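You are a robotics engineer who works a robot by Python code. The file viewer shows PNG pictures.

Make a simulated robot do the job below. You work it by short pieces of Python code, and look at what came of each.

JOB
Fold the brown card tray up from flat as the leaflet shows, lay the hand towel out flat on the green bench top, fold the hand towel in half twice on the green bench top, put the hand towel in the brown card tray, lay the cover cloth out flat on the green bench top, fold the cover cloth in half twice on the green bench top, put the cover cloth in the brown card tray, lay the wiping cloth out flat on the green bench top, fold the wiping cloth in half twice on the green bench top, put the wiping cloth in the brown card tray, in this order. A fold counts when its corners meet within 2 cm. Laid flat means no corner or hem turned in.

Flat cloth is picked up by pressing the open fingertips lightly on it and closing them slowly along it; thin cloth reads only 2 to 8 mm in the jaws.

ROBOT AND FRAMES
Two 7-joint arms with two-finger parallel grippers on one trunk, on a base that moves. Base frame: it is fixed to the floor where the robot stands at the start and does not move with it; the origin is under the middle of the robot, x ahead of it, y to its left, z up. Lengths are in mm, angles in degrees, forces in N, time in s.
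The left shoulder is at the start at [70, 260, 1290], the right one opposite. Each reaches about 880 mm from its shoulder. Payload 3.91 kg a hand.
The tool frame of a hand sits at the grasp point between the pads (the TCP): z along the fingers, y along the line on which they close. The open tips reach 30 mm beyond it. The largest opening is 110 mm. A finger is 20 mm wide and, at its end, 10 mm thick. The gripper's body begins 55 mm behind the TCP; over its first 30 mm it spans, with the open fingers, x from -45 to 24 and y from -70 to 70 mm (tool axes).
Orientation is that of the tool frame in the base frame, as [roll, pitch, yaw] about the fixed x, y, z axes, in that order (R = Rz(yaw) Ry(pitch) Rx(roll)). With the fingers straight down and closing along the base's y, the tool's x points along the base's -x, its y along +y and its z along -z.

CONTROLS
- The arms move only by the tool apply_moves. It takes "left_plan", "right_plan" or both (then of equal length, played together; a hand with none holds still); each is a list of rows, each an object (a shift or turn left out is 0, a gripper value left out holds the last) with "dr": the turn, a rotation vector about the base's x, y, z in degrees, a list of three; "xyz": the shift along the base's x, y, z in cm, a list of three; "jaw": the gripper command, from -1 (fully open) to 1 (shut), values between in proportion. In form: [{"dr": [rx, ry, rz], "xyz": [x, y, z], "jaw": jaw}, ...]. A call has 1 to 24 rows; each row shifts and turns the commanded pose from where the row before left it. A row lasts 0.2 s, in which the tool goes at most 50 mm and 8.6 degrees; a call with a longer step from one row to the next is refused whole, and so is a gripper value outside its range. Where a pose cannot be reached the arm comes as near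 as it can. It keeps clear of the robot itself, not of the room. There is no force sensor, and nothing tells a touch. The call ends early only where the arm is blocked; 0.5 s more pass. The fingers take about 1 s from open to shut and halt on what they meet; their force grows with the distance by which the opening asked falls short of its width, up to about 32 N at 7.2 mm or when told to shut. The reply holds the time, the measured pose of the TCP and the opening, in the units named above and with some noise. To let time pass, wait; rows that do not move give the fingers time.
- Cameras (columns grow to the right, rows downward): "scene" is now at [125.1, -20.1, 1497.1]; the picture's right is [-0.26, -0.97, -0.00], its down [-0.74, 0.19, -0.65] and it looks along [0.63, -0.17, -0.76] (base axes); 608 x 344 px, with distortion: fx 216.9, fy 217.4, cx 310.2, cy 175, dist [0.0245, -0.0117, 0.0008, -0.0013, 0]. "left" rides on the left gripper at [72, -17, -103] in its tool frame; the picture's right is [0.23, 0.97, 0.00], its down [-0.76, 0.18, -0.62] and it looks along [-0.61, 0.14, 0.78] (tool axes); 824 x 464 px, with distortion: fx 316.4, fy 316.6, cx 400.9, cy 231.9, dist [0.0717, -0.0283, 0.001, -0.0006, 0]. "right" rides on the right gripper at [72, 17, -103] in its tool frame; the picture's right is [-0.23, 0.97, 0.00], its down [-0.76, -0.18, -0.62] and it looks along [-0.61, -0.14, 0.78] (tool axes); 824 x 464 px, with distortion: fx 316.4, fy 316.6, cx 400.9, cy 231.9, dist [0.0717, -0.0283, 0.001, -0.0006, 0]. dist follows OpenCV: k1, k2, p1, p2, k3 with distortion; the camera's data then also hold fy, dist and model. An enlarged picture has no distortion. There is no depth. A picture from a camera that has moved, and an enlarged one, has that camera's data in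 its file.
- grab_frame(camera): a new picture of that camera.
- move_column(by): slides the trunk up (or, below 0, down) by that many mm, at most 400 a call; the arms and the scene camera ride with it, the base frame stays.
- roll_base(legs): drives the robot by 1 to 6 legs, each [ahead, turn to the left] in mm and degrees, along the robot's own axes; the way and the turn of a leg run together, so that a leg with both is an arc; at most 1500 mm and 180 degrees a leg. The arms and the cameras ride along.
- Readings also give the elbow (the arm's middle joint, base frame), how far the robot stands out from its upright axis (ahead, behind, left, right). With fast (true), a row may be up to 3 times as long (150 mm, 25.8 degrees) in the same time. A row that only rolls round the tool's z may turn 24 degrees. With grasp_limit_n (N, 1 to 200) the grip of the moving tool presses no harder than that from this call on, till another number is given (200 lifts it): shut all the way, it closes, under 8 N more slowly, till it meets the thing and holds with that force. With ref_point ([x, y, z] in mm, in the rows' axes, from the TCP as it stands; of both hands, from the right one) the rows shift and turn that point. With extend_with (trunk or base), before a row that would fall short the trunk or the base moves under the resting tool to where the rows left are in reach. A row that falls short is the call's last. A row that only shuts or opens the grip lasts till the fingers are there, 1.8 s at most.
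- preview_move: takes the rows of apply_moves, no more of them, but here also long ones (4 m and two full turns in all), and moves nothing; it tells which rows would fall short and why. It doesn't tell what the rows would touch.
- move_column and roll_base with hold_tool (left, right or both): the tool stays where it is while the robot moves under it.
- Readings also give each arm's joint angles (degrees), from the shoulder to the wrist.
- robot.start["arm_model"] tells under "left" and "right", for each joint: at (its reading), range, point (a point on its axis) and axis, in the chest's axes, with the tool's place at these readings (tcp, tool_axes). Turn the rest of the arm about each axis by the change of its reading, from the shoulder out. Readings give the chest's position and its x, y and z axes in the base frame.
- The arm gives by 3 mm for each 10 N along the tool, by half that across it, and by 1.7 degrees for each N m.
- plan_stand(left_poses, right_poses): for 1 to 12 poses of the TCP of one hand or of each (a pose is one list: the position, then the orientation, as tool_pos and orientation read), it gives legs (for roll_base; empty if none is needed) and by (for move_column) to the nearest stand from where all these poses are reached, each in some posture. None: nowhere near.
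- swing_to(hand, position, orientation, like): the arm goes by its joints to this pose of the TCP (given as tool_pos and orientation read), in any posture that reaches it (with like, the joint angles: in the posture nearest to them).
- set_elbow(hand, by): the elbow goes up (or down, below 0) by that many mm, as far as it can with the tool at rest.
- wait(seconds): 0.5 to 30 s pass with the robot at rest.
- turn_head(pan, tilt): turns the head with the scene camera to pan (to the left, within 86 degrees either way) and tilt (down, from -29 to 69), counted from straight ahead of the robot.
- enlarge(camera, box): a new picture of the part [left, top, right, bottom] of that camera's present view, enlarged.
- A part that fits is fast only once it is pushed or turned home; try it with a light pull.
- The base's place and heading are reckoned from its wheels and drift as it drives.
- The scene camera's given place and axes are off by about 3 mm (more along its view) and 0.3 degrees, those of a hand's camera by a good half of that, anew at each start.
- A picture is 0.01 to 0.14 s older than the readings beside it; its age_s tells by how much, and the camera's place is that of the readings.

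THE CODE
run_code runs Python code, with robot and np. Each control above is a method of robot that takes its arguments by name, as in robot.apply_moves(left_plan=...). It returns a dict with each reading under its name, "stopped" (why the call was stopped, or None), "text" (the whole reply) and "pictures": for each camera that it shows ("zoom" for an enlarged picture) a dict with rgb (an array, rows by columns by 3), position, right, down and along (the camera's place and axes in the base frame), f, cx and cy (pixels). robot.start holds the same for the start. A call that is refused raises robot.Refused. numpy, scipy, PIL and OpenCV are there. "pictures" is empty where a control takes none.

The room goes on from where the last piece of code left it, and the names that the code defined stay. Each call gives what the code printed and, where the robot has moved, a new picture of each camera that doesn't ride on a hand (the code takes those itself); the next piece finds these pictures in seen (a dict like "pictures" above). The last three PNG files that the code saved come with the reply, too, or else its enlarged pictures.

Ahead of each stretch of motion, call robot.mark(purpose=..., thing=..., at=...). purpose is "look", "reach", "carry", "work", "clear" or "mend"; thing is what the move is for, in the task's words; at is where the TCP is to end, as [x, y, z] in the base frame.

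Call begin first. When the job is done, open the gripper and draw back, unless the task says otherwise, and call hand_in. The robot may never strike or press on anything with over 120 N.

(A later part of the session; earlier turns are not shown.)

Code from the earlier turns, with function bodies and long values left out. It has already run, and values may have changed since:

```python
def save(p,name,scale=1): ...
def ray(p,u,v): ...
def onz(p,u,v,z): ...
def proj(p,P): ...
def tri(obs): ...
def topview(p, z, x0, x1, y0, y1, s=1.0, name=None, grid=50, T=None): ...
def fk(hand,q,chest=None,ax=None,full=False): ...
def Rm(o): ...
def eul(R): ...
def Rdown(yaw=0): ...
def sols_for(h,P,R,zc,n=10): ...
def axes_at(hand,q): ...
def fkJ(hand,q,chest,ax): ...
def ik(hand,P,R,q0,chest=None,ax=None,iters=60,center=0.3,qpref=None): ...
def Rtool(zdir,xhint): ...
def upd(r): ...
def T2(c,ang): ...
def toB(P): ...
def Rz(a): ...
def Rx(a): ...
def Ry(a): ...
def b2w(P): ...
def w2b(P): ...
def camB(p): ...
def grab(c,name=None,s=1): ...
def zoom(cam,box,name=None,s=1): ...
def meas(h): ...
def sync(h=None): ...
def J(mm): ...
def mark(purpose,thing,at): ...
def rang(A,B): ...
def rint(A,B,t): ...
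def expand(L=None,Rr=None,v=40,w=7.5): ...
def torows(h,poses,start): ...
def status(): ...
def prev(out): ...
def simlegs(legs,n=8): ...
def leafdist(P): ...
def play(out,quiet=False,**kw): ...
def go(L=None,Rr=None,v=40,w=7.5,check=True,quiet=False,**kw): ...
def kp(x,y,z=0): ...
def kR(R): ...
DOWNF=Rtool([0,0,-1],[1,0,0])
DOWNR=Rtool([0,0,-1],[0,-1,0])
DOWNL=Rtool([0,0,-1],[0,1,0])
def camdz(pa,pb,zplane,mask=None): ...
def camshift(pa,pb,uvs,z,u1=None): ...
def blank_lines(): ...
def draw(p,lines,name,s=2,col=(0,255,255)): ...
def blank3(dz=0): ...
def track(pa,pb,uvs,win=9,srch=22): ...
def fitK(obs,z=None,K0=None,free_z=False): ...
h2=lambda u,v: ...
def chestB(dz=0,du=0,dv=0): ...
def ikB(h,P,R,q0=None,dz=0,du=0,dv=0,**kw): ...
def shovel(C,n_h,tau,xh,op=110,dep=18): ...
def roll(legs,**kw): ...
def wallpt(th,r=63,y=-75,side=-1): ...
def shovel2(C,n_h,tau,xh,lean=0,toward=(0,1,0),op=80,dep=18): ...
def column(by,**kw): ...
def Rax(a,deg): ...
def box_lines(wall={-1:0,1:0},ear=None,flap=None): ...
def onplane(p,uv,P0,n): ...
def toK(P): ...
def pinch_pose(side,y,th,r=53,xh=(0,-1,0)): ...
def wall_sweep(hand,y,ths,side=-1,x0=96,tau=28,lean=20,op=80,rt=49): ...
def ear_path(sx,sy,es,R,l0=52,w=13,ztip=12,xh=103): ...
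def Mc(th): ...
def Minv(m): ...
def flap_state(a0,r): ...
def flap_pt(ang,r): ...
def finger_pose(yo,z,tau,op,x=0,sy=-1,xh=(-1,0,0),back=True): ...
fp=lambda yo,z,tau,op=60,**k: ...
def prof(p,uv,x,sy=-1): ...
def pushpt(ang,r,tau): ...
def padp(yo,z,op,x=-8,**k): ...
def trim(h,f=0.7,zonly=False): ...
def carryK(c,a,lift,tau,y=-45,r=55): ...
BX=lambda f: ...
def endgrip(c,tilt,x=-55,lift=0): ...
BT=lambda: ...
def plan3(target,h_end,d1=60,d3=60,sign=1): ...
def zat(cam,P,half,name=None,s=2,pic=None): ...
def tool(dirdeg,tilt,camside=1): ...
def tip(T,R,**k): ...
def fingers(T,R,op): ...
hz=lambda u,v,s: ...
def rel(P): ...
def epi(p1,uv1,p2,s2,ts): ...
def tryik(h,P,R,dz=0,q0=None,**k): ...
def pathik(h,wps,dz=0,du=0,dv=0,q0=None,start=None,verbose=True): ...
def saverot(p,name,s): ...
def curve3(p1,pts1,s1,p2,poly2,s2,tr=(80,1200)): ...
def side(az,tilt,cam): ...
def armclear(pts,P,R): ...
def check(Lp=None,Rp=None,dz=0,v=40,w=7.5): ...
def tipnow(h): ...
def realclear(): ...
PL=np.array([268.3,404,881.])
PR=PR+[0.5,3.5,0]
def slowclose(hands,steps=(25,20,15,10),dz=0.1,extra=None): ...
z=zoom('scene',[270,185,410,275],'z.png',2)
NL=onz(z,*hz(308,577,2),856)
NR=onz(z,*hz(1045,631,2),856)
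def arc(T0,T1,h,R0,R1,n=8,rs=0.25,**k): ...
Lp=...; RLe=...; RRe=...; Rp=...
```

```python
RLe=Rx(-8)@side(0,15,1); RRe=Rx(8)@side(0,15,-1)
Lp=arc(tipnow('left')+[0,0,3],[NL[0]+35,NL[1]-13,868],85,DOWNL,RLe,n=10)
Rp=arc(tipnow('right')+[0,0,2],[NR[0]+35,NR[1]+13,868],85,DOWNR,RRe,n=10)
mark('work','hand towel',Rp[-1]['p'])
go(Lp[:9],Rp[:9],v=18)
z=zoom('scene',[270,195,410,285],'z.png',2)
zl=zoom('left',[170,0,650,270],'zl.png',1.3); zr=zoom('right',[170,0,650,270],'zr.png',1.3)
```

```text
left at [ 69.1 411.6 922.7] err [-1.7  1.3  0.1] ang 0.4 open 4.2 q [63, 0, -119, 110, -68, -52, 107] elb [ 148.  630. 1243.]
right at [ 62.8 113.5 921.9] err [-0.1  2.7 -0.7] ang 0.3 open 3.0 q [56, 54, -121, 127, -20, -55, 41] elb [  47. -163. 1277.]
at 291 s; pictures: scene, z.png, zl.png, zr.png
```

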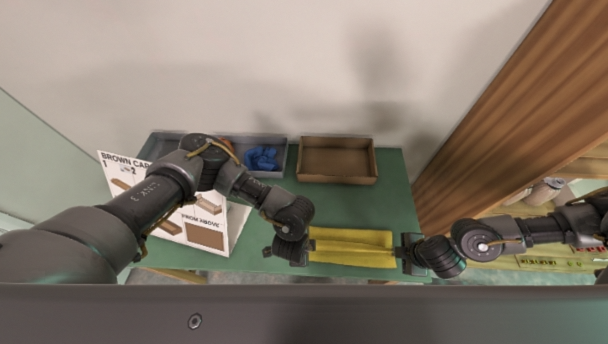

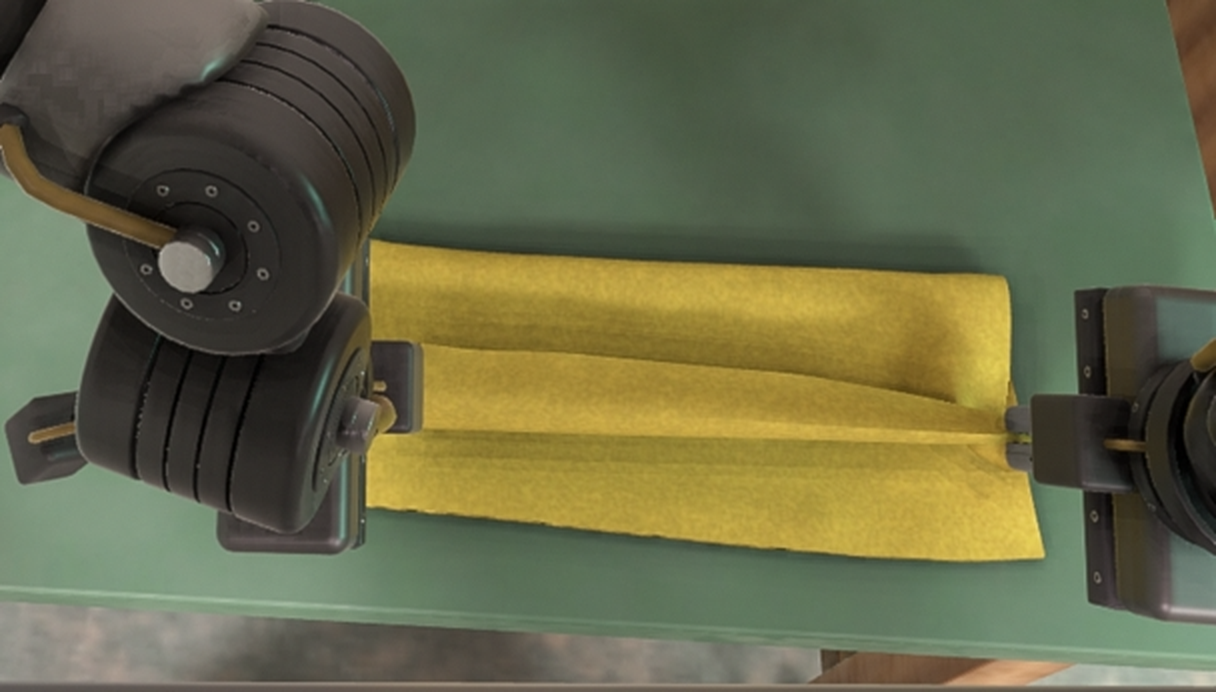

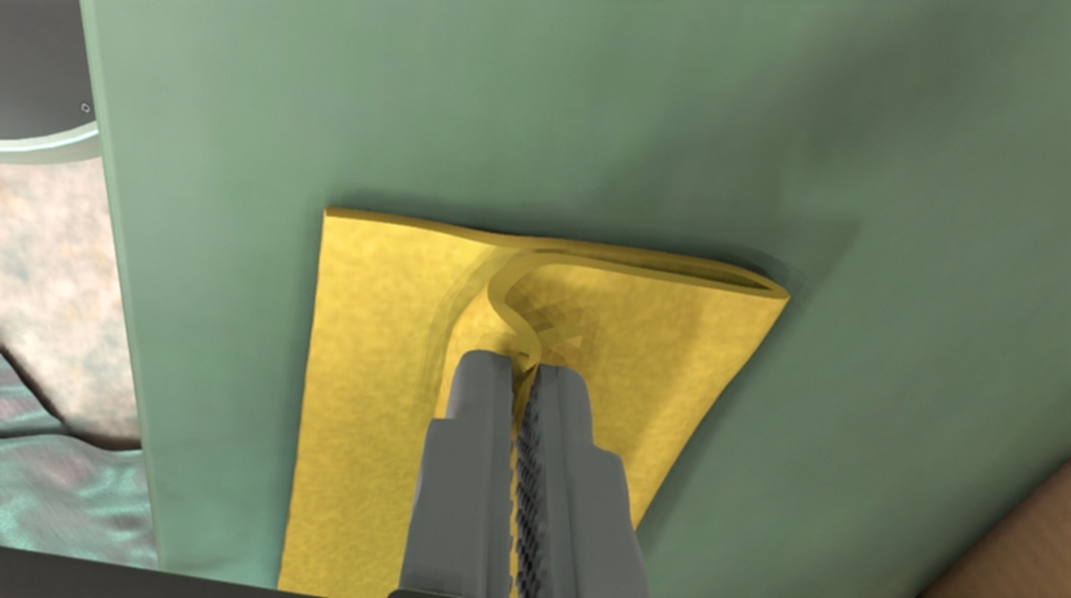

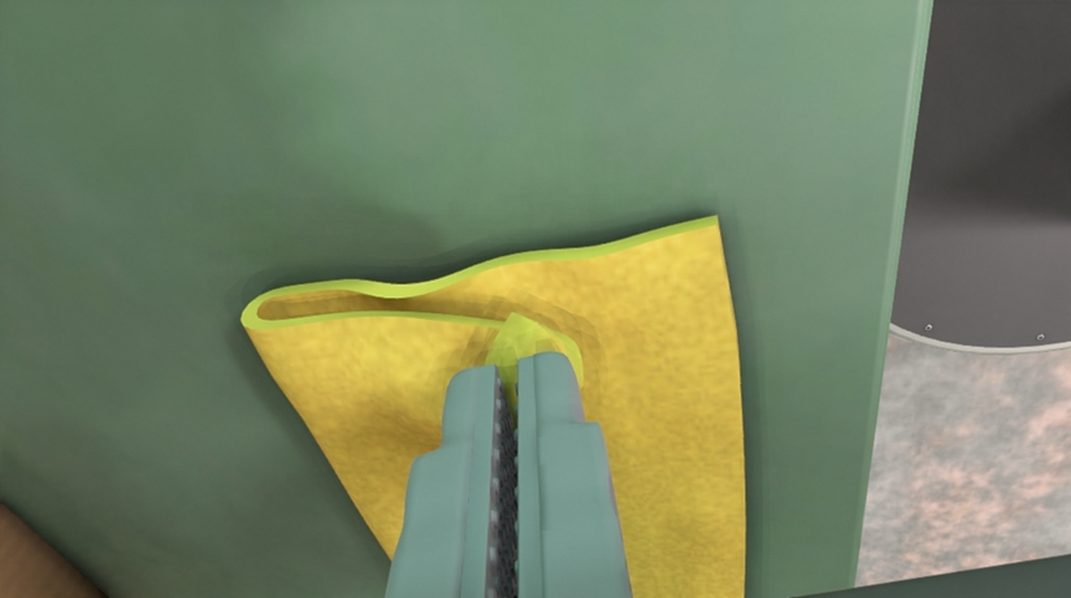

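```python
print('L corner',onz(zl,*hz(326,214,1.3),854.5).round(1),'fold',onz(zl,*hz(789,296,1.3),859).round(1),'bend',onz(zl,*hz(520,262,1.3),860).round(1))
print('R corner',onz(zr,*hz(717,221,1.3),854.5).round(1),'fold',onz(zr,*hz(242,319,1.3),859).round(1),'bend',onz(zr,*hz(560,335,1.3),862).round(1))
print('scene NR',onz(z,*hz(1045,557,2),856).round(1),'fold',onz(z,*hz(1007,277,2),864).round(1),onz(z,*hz(380,241,2),864).round(1))
print(tipnow('left'),tipnow('right'))
z1=zoom('scene',[360,228,412,272],'z1.png',1.6)
zl1=zoom('left',[330,90,490,180],'zl1.png',1.3); zr1=zoom('right',[330,100,490,190],'zr1.png',1.3)
```

```text
L corner [ 39.4 421.4 854.5] fold [159.  419.2 859. ] bend [ 82.6 419.2 860. ]
R corner [ 32.8 106.1 854.5] fold [160.  112.9 859. ] bend [ 70.7 125.8 862. ]
scene NR [ 30.8 102.  856. ] fold [151.  101.7 864. ] [155.2 393.  864. ]
[ 78.5 406.3 893.9] [ 70.7 114.9 893.9]
at 291 s; pictures: z1.png, zl1.png, zr1.png
```

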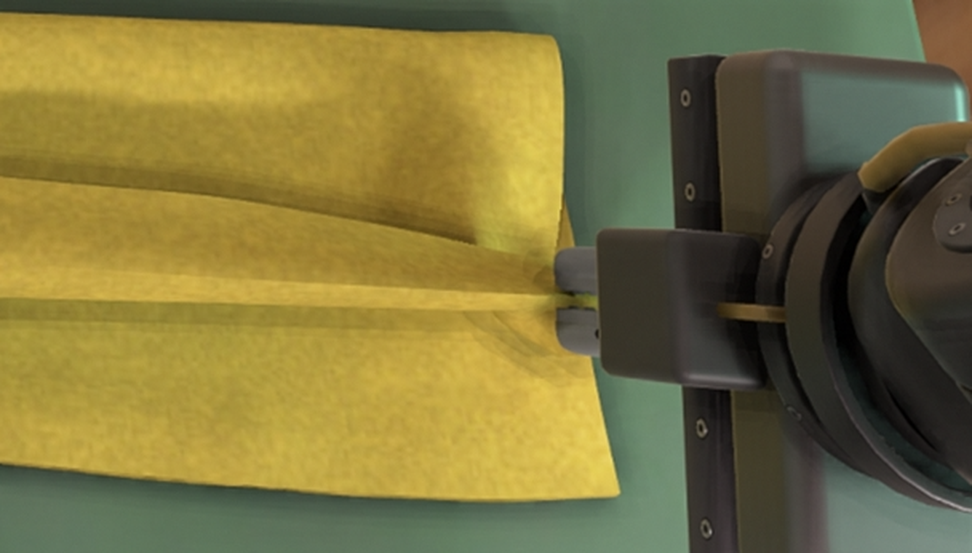

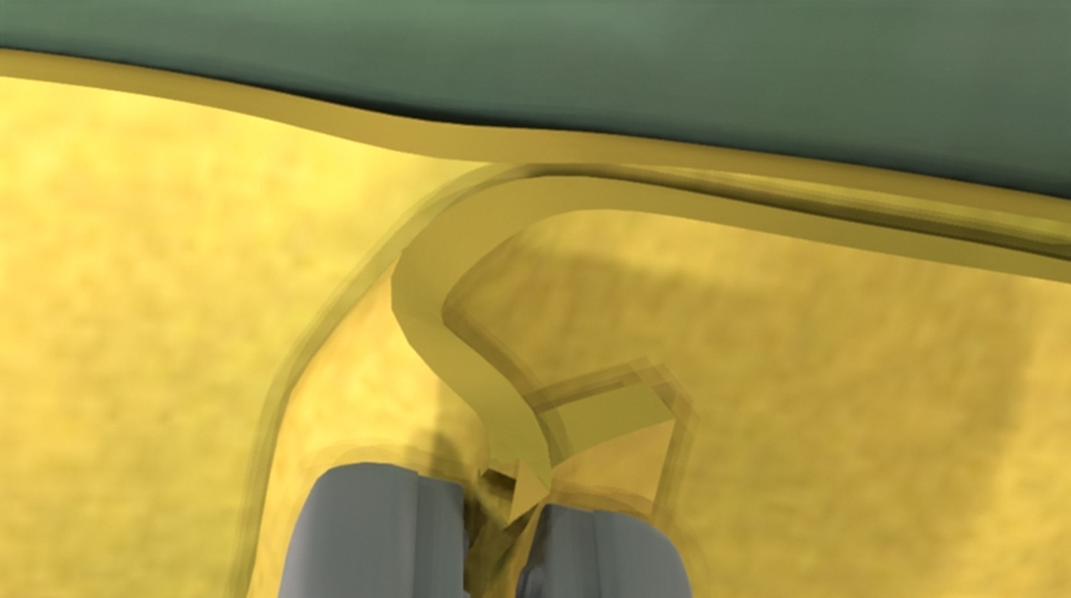

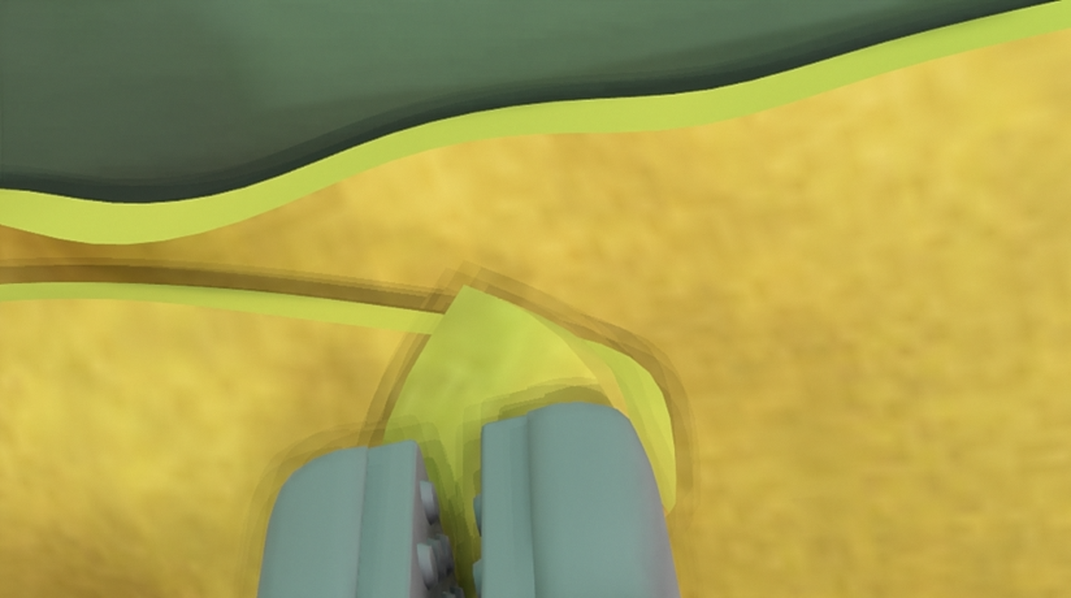

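```python
mark('mend','hand towel',[55,110,895])
Lp=[tip([130,406,935],RLe),tip([176,406,964],RLe),tip([157,406,958],RLe),tip([72,407,874],RLe)]
Rp=[tip([122,114,935],RRe),tip([168,114,964],RRe),tip([149,114,958],RRe),tip([64,113,875],RRe)]
go(Lp,Rp,v=22)
zl=zoom('left',[170,0,650,270],'zl.png',1.3); zr=zoom('right',[170,0,650,270],'zr.png',1.3)
z=zoom('scene',[270,195,410,285],'z.png',2)
```

```text
left at [ 63.4 411.4 901.4] err [-0.9  0.4 -1.3] ang 0.4 open 4.2 q [60, 2, -120, 108, -64, -54, 101] elb [ 140.  636. 1225.]
right at [ 56.7 111.7 904. ] err [0.5 2.7 0.3] ang 0.2 open 2.8 q [53, 54, -122, 124, -14, -55, 36] elb [  40. -160. 1267.]
at 294 s; pictures: scene, zl.png, zr.png, z.png
```

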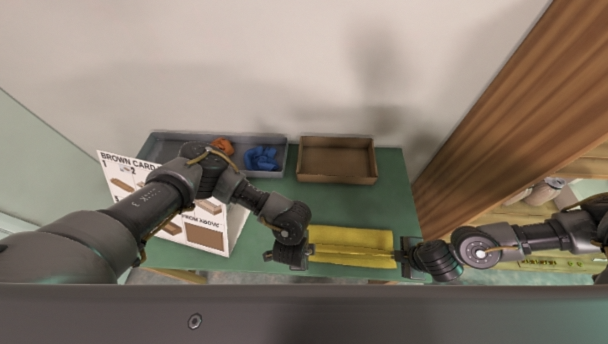

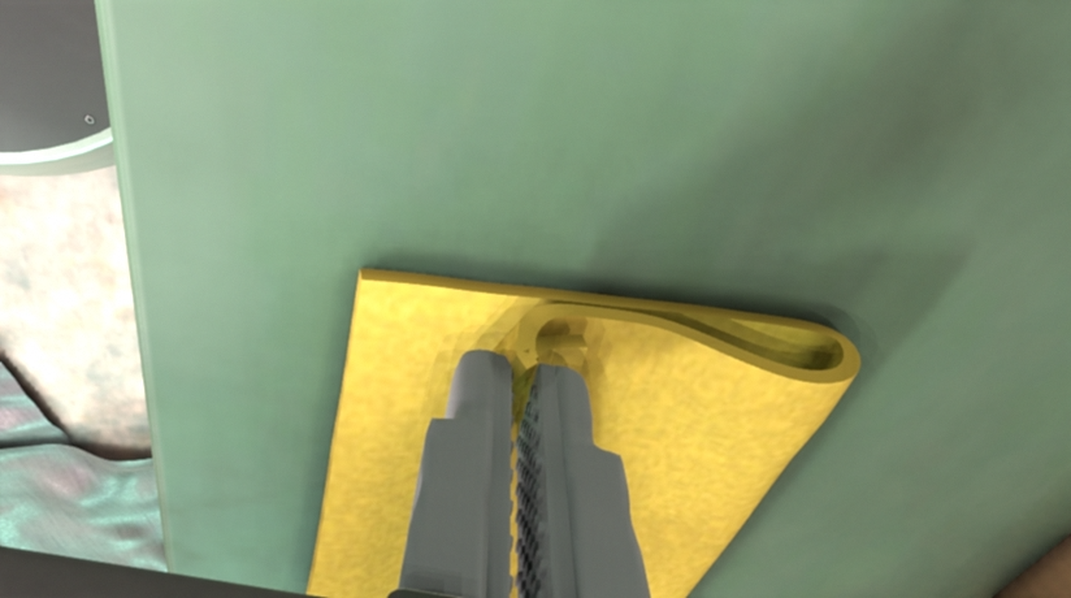

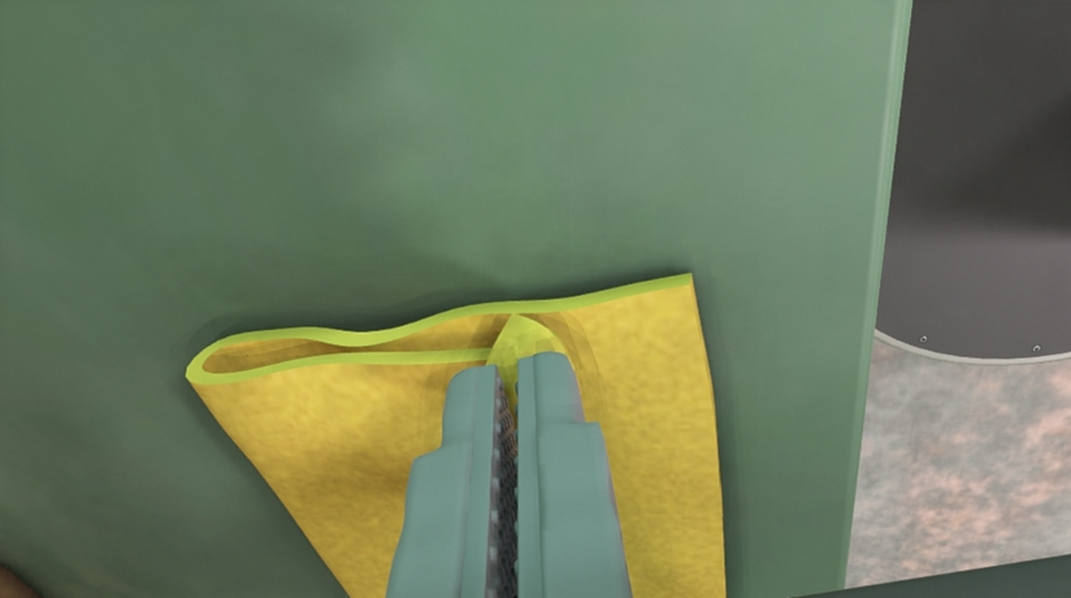

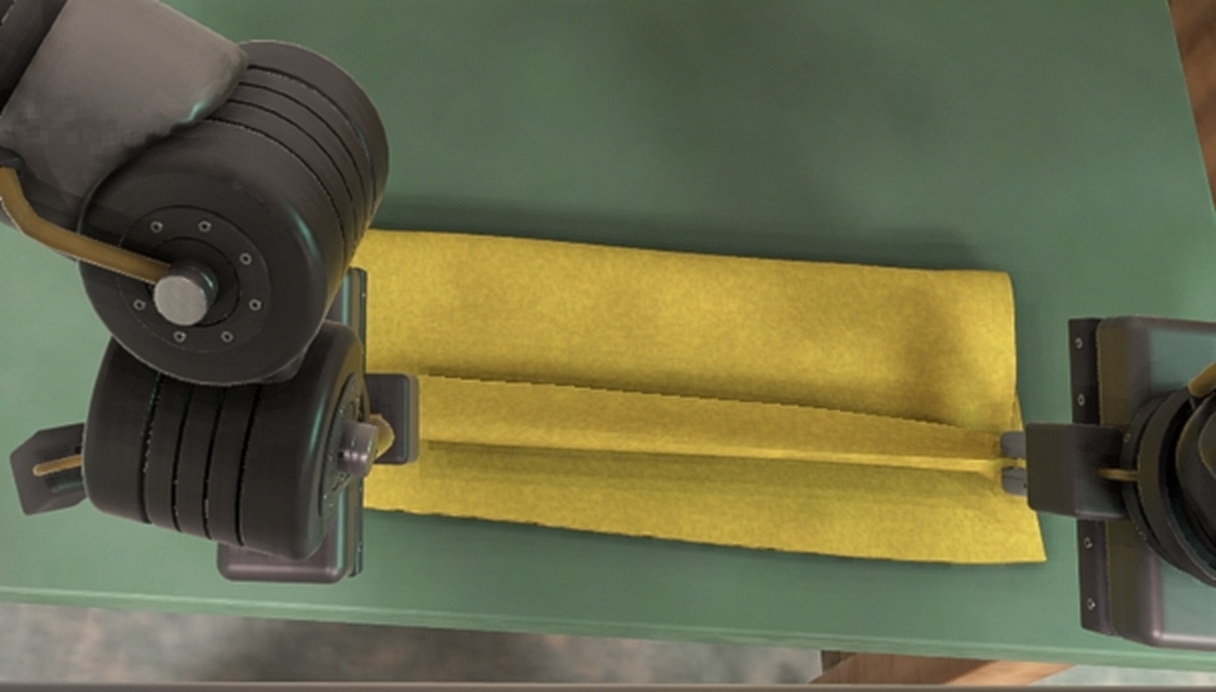

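```python
print('L fold',onz(zl,*hz(860,362,1.3),861).round(1),'R fold',onz(zr,*hz(187,371,1.3),859).round(1))
Lp=[tip([63,407,868],RLe,v=10),tip([61,407,869],RLe,j=J(18),n=3),tip([36,409,872],RLe,v=10),tip([25,412,900],RLe,v=20)]
Rp=[tip([55,112,868],RRe,v=10),tip([53,112,869],RRe,j=J(18),n=3),tip([28,110,872],RRe,v=10),tip([18,105,900],RRe,v=20)]
check(Lp,Rp)
```

```text
L fold [164.5 416.2 861. ] R fold [162.2 112.1 859. ]
left rows 10 err 0 margin 3 leaf 49 shelf 577 bodyz 928 q [61, -5, -123, 117, -81, -56, 128] elb [ 140.  594. 1229.]
right rows 10 err 0 margin 12 leaf 503 shelf 125 bodyz 928 q [24, 63, -88, 132, -20, -61, 23] elb [ -63. -201. 1244.]
every row is in reach
at 294 s; pictures: scene
```

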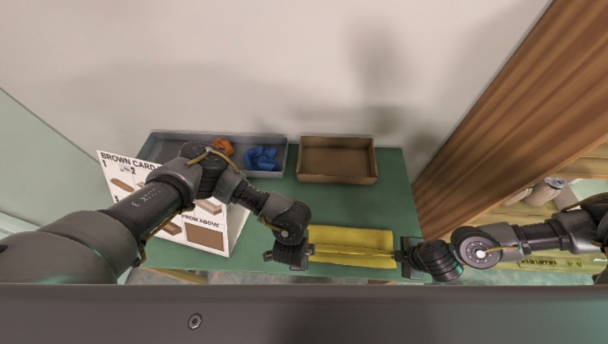

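```python
go(Lp[:1],Rp[:1],quiet=True)
mark('clear','hand towel',Rp[-1]['p'])
go(Lp[1:],Rp[1:])
zl=zoom('left',[170,0,750,326],'zl.png',1.3); zr=zoom('right',[70,0,650,326],'zr.png',1.3)
z=zoom('scene',[270,195,410,285],'z.png',2)
```

```text
left at [ 14.9 417.1 929. ] err [-2.3  1.1  0.3] ang 0.4 open 18.1 q [63, -7, -126, 117, -78, -55, 129] elb [ 140.  584. 1240.]
right at [  9.9 103.3 927. ] err [-0.3  2.4 -1.7] ang 0.1 open 17.6 q [46, 60, -122, 132, 0, -61, 21] elb [  -4. -188. 1268.]
at 302 s; pictures: scene, zl.png, zr.png, z.png
```

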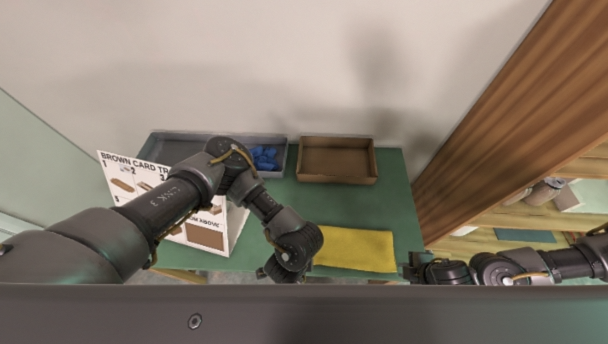

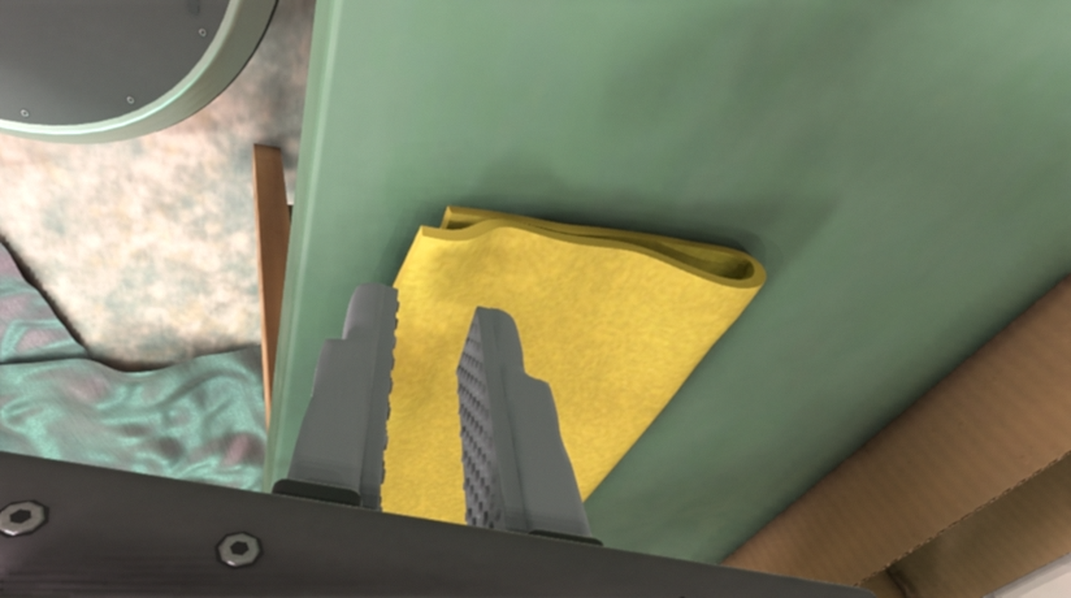

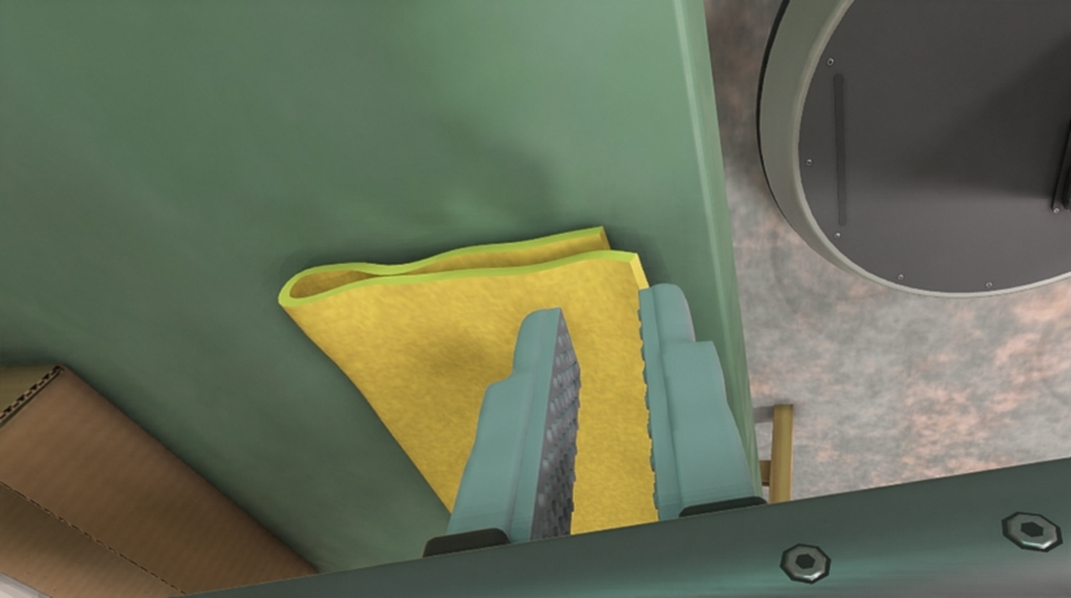

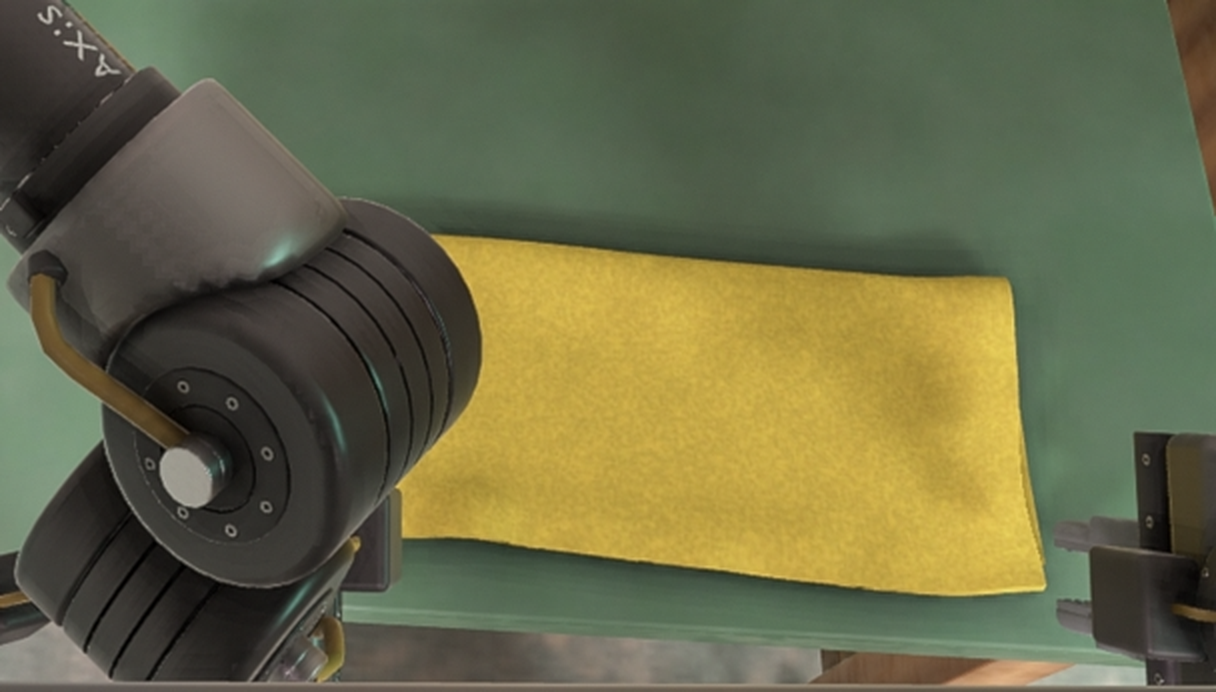

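```python
a=onz(zl,*hz(447,211,1.3),853); b=onz(zl,*hz(421,231,1.3),859); print('L low',a.round(1),'up',b.round(1),np.linalg.norm(a-b).round(1),'fold',onz(zl,*hz(766,275,1.3),861).round(1))
a=onz(zr,*hz(603,231,1.3),853); b,r=tri([(zr,*hz(637,257,1.3)),(z,*hz(1045,589,2))]); print('R low',a.round(1),'up',b.round(1),r,np.linalg.norm(a-b).round(1),onz(zr,*hz(637,257,1.3),858).round(1),'fold',onz(zr,*hz(279,298,1.3),859).round(1))
print('scene',onz(z,*hz(1045,589,2),860).round(1),onz(z,*hz(1045,563,2),856).round(1),onz(z,*hz(1010,279,2),863).round(1),onz(z,*hz(440,235,2),865).round(1),onz(z,*hz(450,537,2),860).round(1))
```

```text
L low [ 38.5 419.9 853. ] up [ 30.  415.6 859. ] 11.3 fold [163.9 416.9 861. ]
R low [ 29.3 107.1 853. ] up [ 15.9 108.4 867.3] [0.1, 0.1] 19.6 [ 19.1 114.2 858. ] fold [162.7 114.7 859. ]
scene [ 17.1 105.8 860. ] [ 28.2 102.6 856. ] [150.2 100.3 863. ] [158.8 364.8 865. ] [ 26.5 357.1 860. ]
at 302 s; pictures: none, as the robot has not moved
```

```python
RLp=Ry(10)@side(-90,7,1); RRp=Ry(-10)@side(-90,7,-1)
RLq=Ry(10)@side(-90,15,1); RRq=Ry(-8)@side(-90,0,-1)
Lp=[tip([130,410,930],rint(RLe,RLp,.7)),tip([146,402,890],RLp),tip([146,402,855],RLp),tip([142,280,975],RLp),tip([138,150,872],RLq),tip([138,120,876],RLq)]
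Rp=[tip([30,200,930],rint(RRe,RRp,.6)),tip([50,403,890],RRp),tip([50,403,855],RRp),tip([46,280,975],RRp),tip([42,150,872],RRq),tip([42,120,876],RRq)]
check(Lp,Rp)
print(prev(expand(Lp,Rp)))
check(Lp,Rp,dz=-100)
```

```text
left rows 27 err 206 margin 0 leaf 65 shelf 289 bodyz 926 q [57, -23, -109, 25, -59, 2, -27] elb [ 102.  478. 1233.]
right rows 27 err 741 margin 0 leaf 167 shelf 69 bodyz 926 q [64, 38, -131, 125, -46, -55, 167] elb [ 124.  -83. 1273.]
left hand would fall short: row 21, 22, 23, 24 (row 21: the arm would meet the robot's body; short by 8.0 mm and 0.0 degrees; no clear posture reaches the last pose from here; it does with the tool turned by [-24.0, -15.0, 9.0] degrees about the base axes; with extend_with the robot looks for a place from which the rows are in reach)
right hand would fall short: row 5, 6, 7, 8, 9, 10, 11, 12, 13, 
left hand would fall short: row 21, 22, 23, 24 (row 21: the arm would meet the robot's body; short by 8.0 mm and 0.0 degrees; no clear posture reaches the last pose from here; it does with the tool turned by [-24.0, -15.0, 9.0] degrees about the base axes; with extend_with the robot looks for a place from which the rows are in reach)
right hand would fall short: row 5, 6, 7, 8, 9, 10, 11, 12, 13, 14, 15, 16, 17, 18, 19, 20, 21, 22 (row 5: joint 3, 7 at its end (1 is at the shoulder); short by 11.0 mm and 5.0 degrees; another posture of the arm reaches the last pose; with extend_with the robot looks for a place from which the rows are in reach)
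left rows 27 err 131 margin 0 leaf 55 shelf 289 bodyz 926 q [71, -23, -104, 47, -64, 4, -11] elb [ 142.  479. 1209.]
right rows 27 err 403 margin 0 leaf 167 shelf 44 bodyz 926 q [20, 50, -89, 144, 69, -104, 23] elb [ -51. -143. 1075.]
at 302 s; pictures: scene
```

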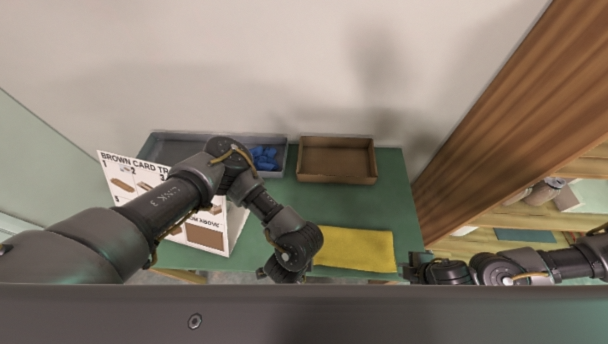

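```python
RRp=side(90,7,-1)
Lp=[dict(p=[110,440,1030],R=rint(RLe,DOWNF,.5)),dict(p=[300,560,1200],R=tool(10,15))]
Rp=[tip([50,112,915],rint(RRe,RRp,.5),j=J(40)),tip([86,124,890],RRp)]
check(Lp,Rp)
check(None,Rp+[tip([86,124,855],RRp),tip([88,255,975],DOWNF),tip([95,385,875],side(-90,10,1)),tip([95,420,878],side(-90,10,1))])
```

```text
left rows 15 err 0 margin 9 leaf 78 shelf 580 bodyz 976 q [110, 19, -115, 108, -68, -2, 4] elb [ 162.  755. 1541.]
right rows 15 err 0 margin 12 leaf 463 shelf 94 bodyz 963 q [49, 50, -93, 118, -61, -35, -30] elb [  56. -140. 1252.]
every row is in reach
right rows 26 err 0 margin 6 leaf 132 shelf 82 bodyz 931 q [66, -17, -119, 79, -75, -16, 13] elb [ 155.  270. 1272.]
right hand would fall short: row 22, 23, 24 (row 22: the arm would meet the other arm; short by 11.0 mm and 1.0 degrees; the last pose is in reach with the trunk moved by -350.0 mm; with extend_with the robot looks for a place from which the rows are in reach)
at 302 s; pictures: scene
```

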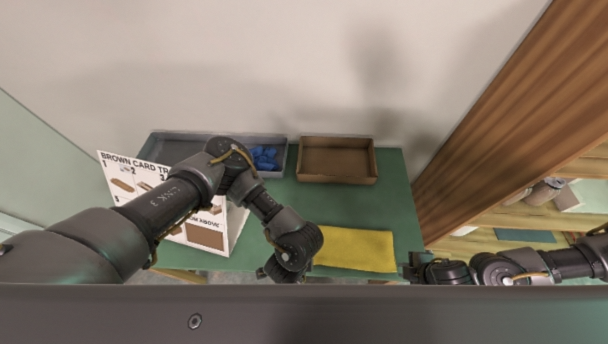

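```python
mark('reach','hand towel',Rp[-1]['p'])
go(Lp,Rp,w=8); realclear()
z=zoom('scene',[270,195,410,285],'z.png',2)
zr=zoom('right',[120,0,700,326],None)
draw(zr,fingers(np.array([86,124,856.]),RRp,40),'zr.png',1.4)
```

```text
left at [ 301.5  561.8 1201. ] err [1.5 1.8 1. ] ang 0.4 open 18.1 q [110, 20, -116, 108, -68, -2, 4] elb [ 160.  758. 1545.]
right at [ 85.6 122.8 918.7] err [-0.4  2.5 -1.1] ang 0.2 open 39.8 q [69, 44, -126, 119, -42, -33, -26] elb [ 116. -114. 1311.]
left leaf/shelf/bodyz [ 136.  685. 1242.]
right leaf/shelf/bodyz [460.  52. 965.]
at 306 s; pictures: scene, z.png, zr.png
```

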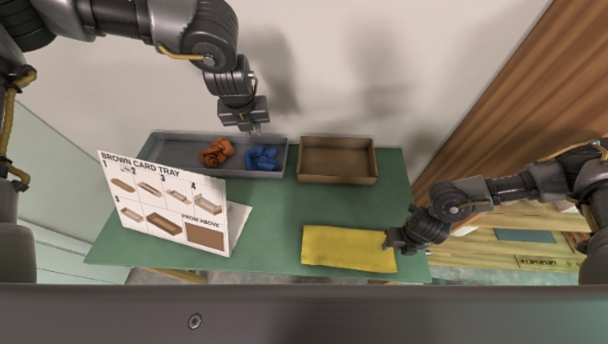

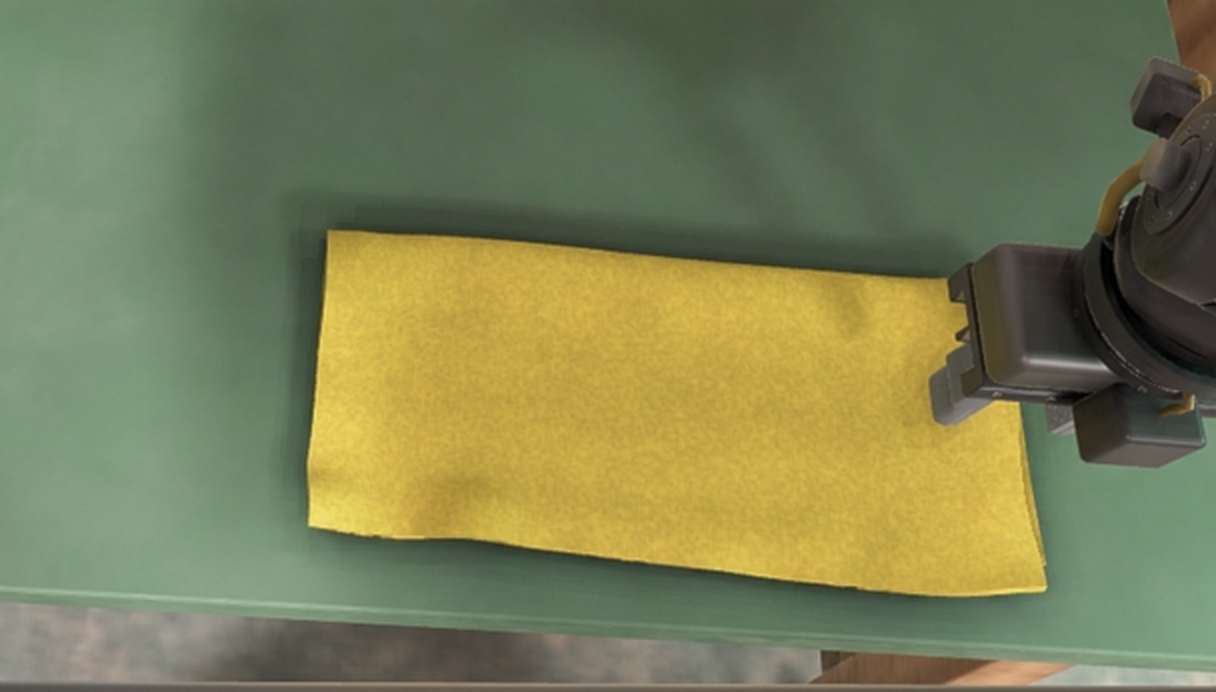

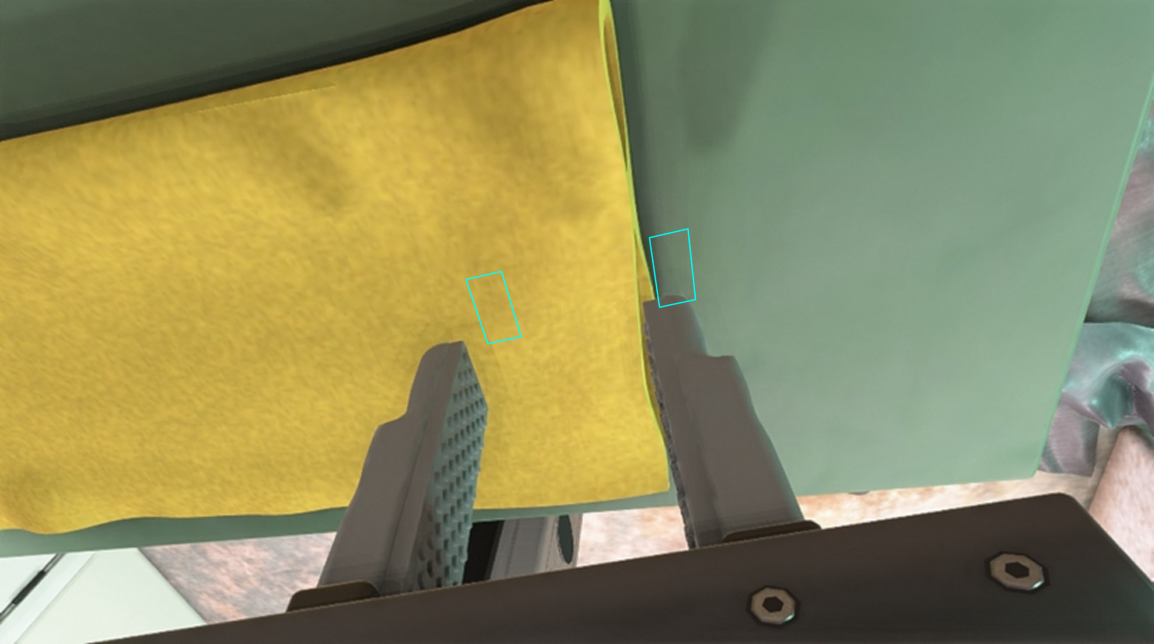

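```python
go(Rr=[tip([86,119.5,866],RRp,v=20),tip([86,119.5,853.5],RRp,v=5)])
slowclose(['right'],steps=(35,30,25,20,15),dz=-0.3)
zr=zoom('right',[230,40,590,242],'zr.png',1.4)
z=zoom('scene',[270,195,410,285],'z.png',2)
```

```text
left at [ 298.9  560.2 1201. ] err [-1.1  0.2  1. ] ang 0.3 open 18.1 q [110, 20, -116, 108, -68, -2, 4] elb [ 163.  756. 1543.]
right at [ 85.5 117.8 883.9] err [-0.5  1.9  0.6] ang 0.3 open 39.7 q [62, 45, -122, 113, -39, -33, -33] elb [  99. -117. 1282.]
left at [ 299.   560.8 1200. ] err [-1.   0.8  0. ] ang 0.3 open 18.1 q [110, 20, -116, 108, -68, -2, 4] elb [ 163.  756. 1543.]
right at [ 86.1 119.4 884.8] err [0.1 3.5 3.3] ang 0.8 open 8.4 q [62, 45, -121, 113, -38, -32, -34] elb [  97. -117. 1283.]
at 310 s; pictures: scene, zr.png, z.png
```

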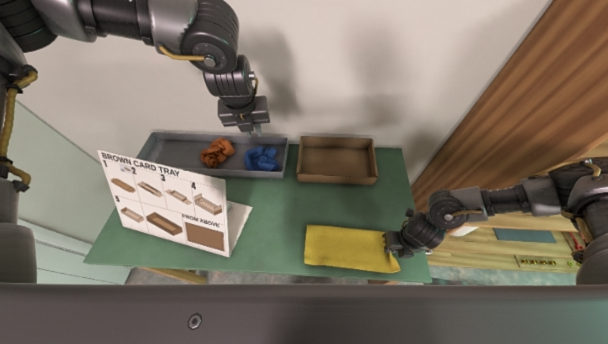

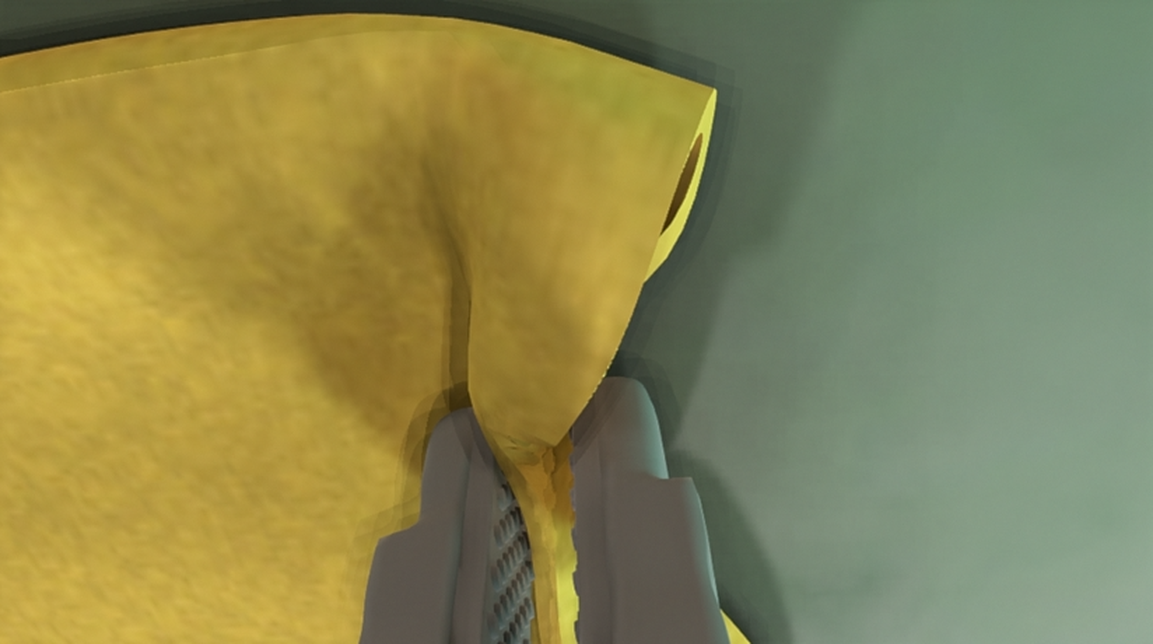

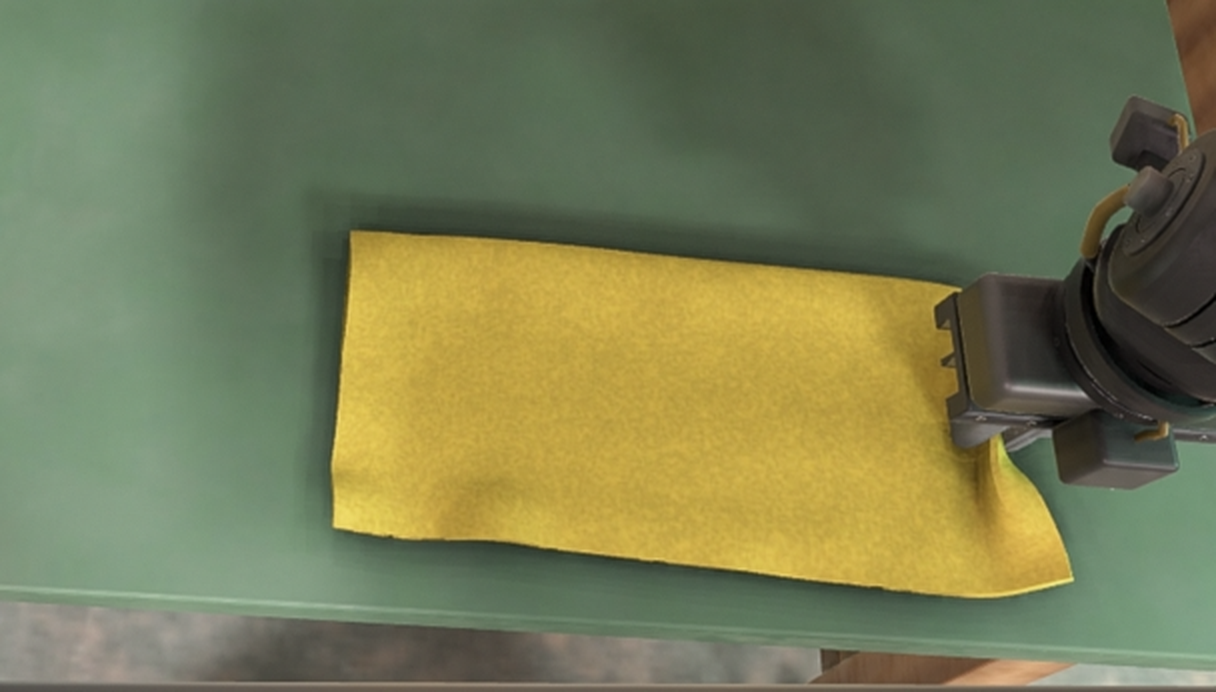

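```python
print(onz(z,*hz(351,232,2),866).round(1),onz(z,*hz(333,527,2),861).round(1))
mark('work','hand towel',[95,368,902])
go(Rr=[tip([86,128,872],RRp,v=12),tip([90,250,975],DOWNF,v=22)])
pr=grab('right','r.png',1.4)
z=zoom('scene',[270,195,410,285],'z.png',2)
```

```text
[158.1 407.3 866. ] [ 28.  408.1 861. ]
left at [ 300.   559.7 1201.6] err [-0.  -0.3  1.6] ang 0.3 open 18.1 q [110, 20, -116, 108, -68, -2, 4] elb [ 161.  757. 1543.]
right at [  90.   252.8 1003.9] err [ 0.   2.8 -1.1] ang 0.1 open 7.8 q [79, 15, -118, 127, -71, -26, 22] elb [ 210.   61. 1344.]
at 313 s; pictures: scene, r.png, z.png
```

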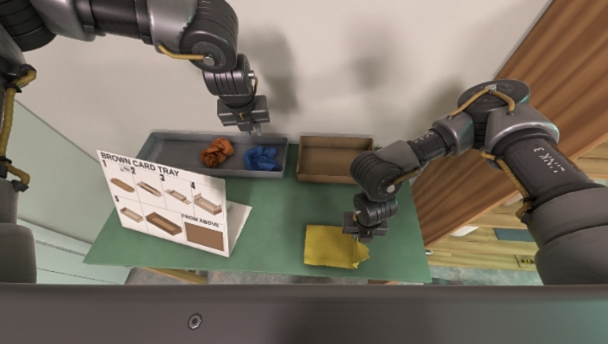

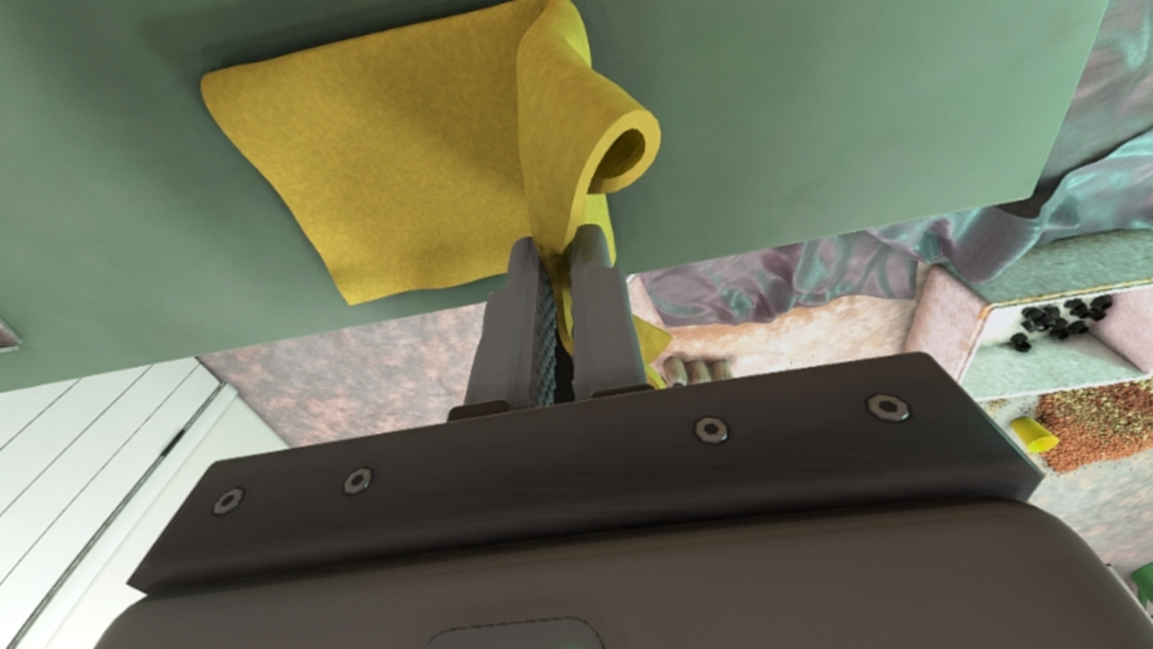

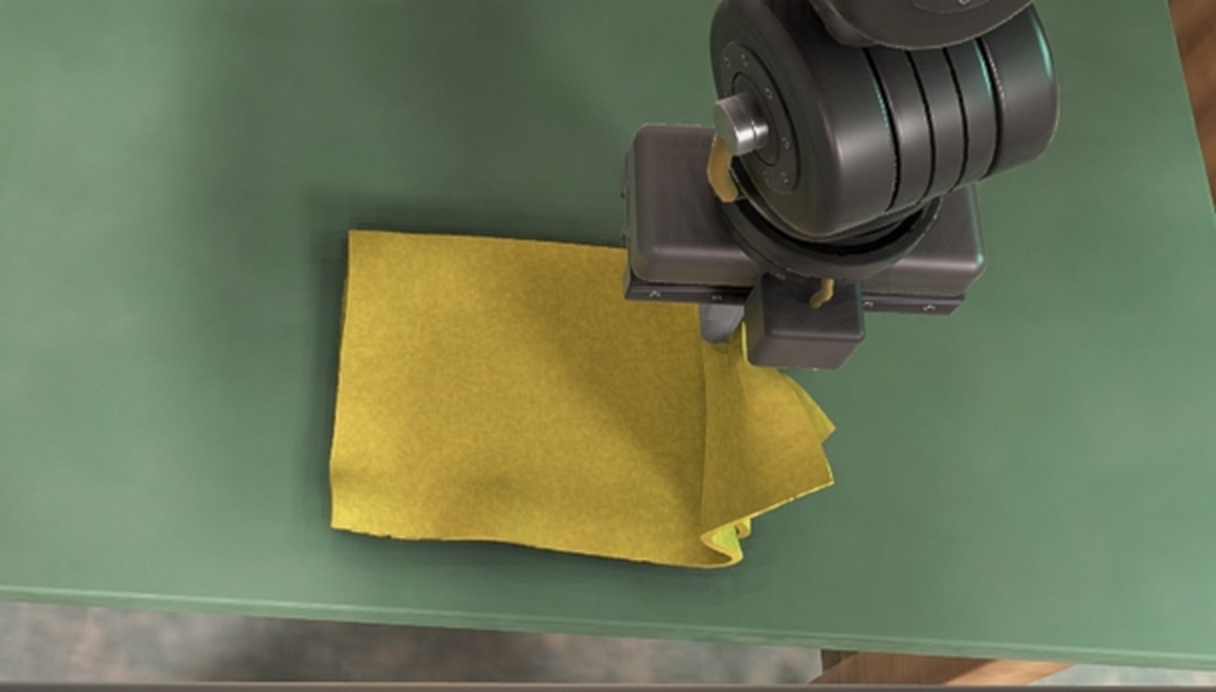

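```python
RRq=side(-90,10,1)
Rp=[tip([91,265,972],DOWNF,v=15),tip([95,352,886],RRq,v=18)]
check(None,Rp+[tip([95,368,874],RRq),tip([95,400,878],RRq),tip([95,405,910],RRq)])
go(Rr=Rp)
pr=grab('right','r.png',1.4)
z=zoom('scene',[270,195,410,285],'z.png',2)
```

```text
right rows 13 err 0 margin 7 leaf 148 shelf 195 bodyz 946 q [71, -15, -118, 88, -77, -15, 19] elb [ 171.  257. 1296.]
every row is in reach
left at [ 300.5  562.3 1201.8] err [0.5 2.3 1.8] ang 0.3 open 18.1 q [110, 20, -115, 108, -68, -2, 4] elb [ 161.  757. 1543.]
right at [ 93.6 358.9 916. ] err [-1.4  1.7  0.5] ang 0.4 open 7.6 q [71, -9, -124, 94, -71, -18, 19] elb [ 181.  220. 1289.]
at 316 s; pictures: scene, r.png, z.png
```

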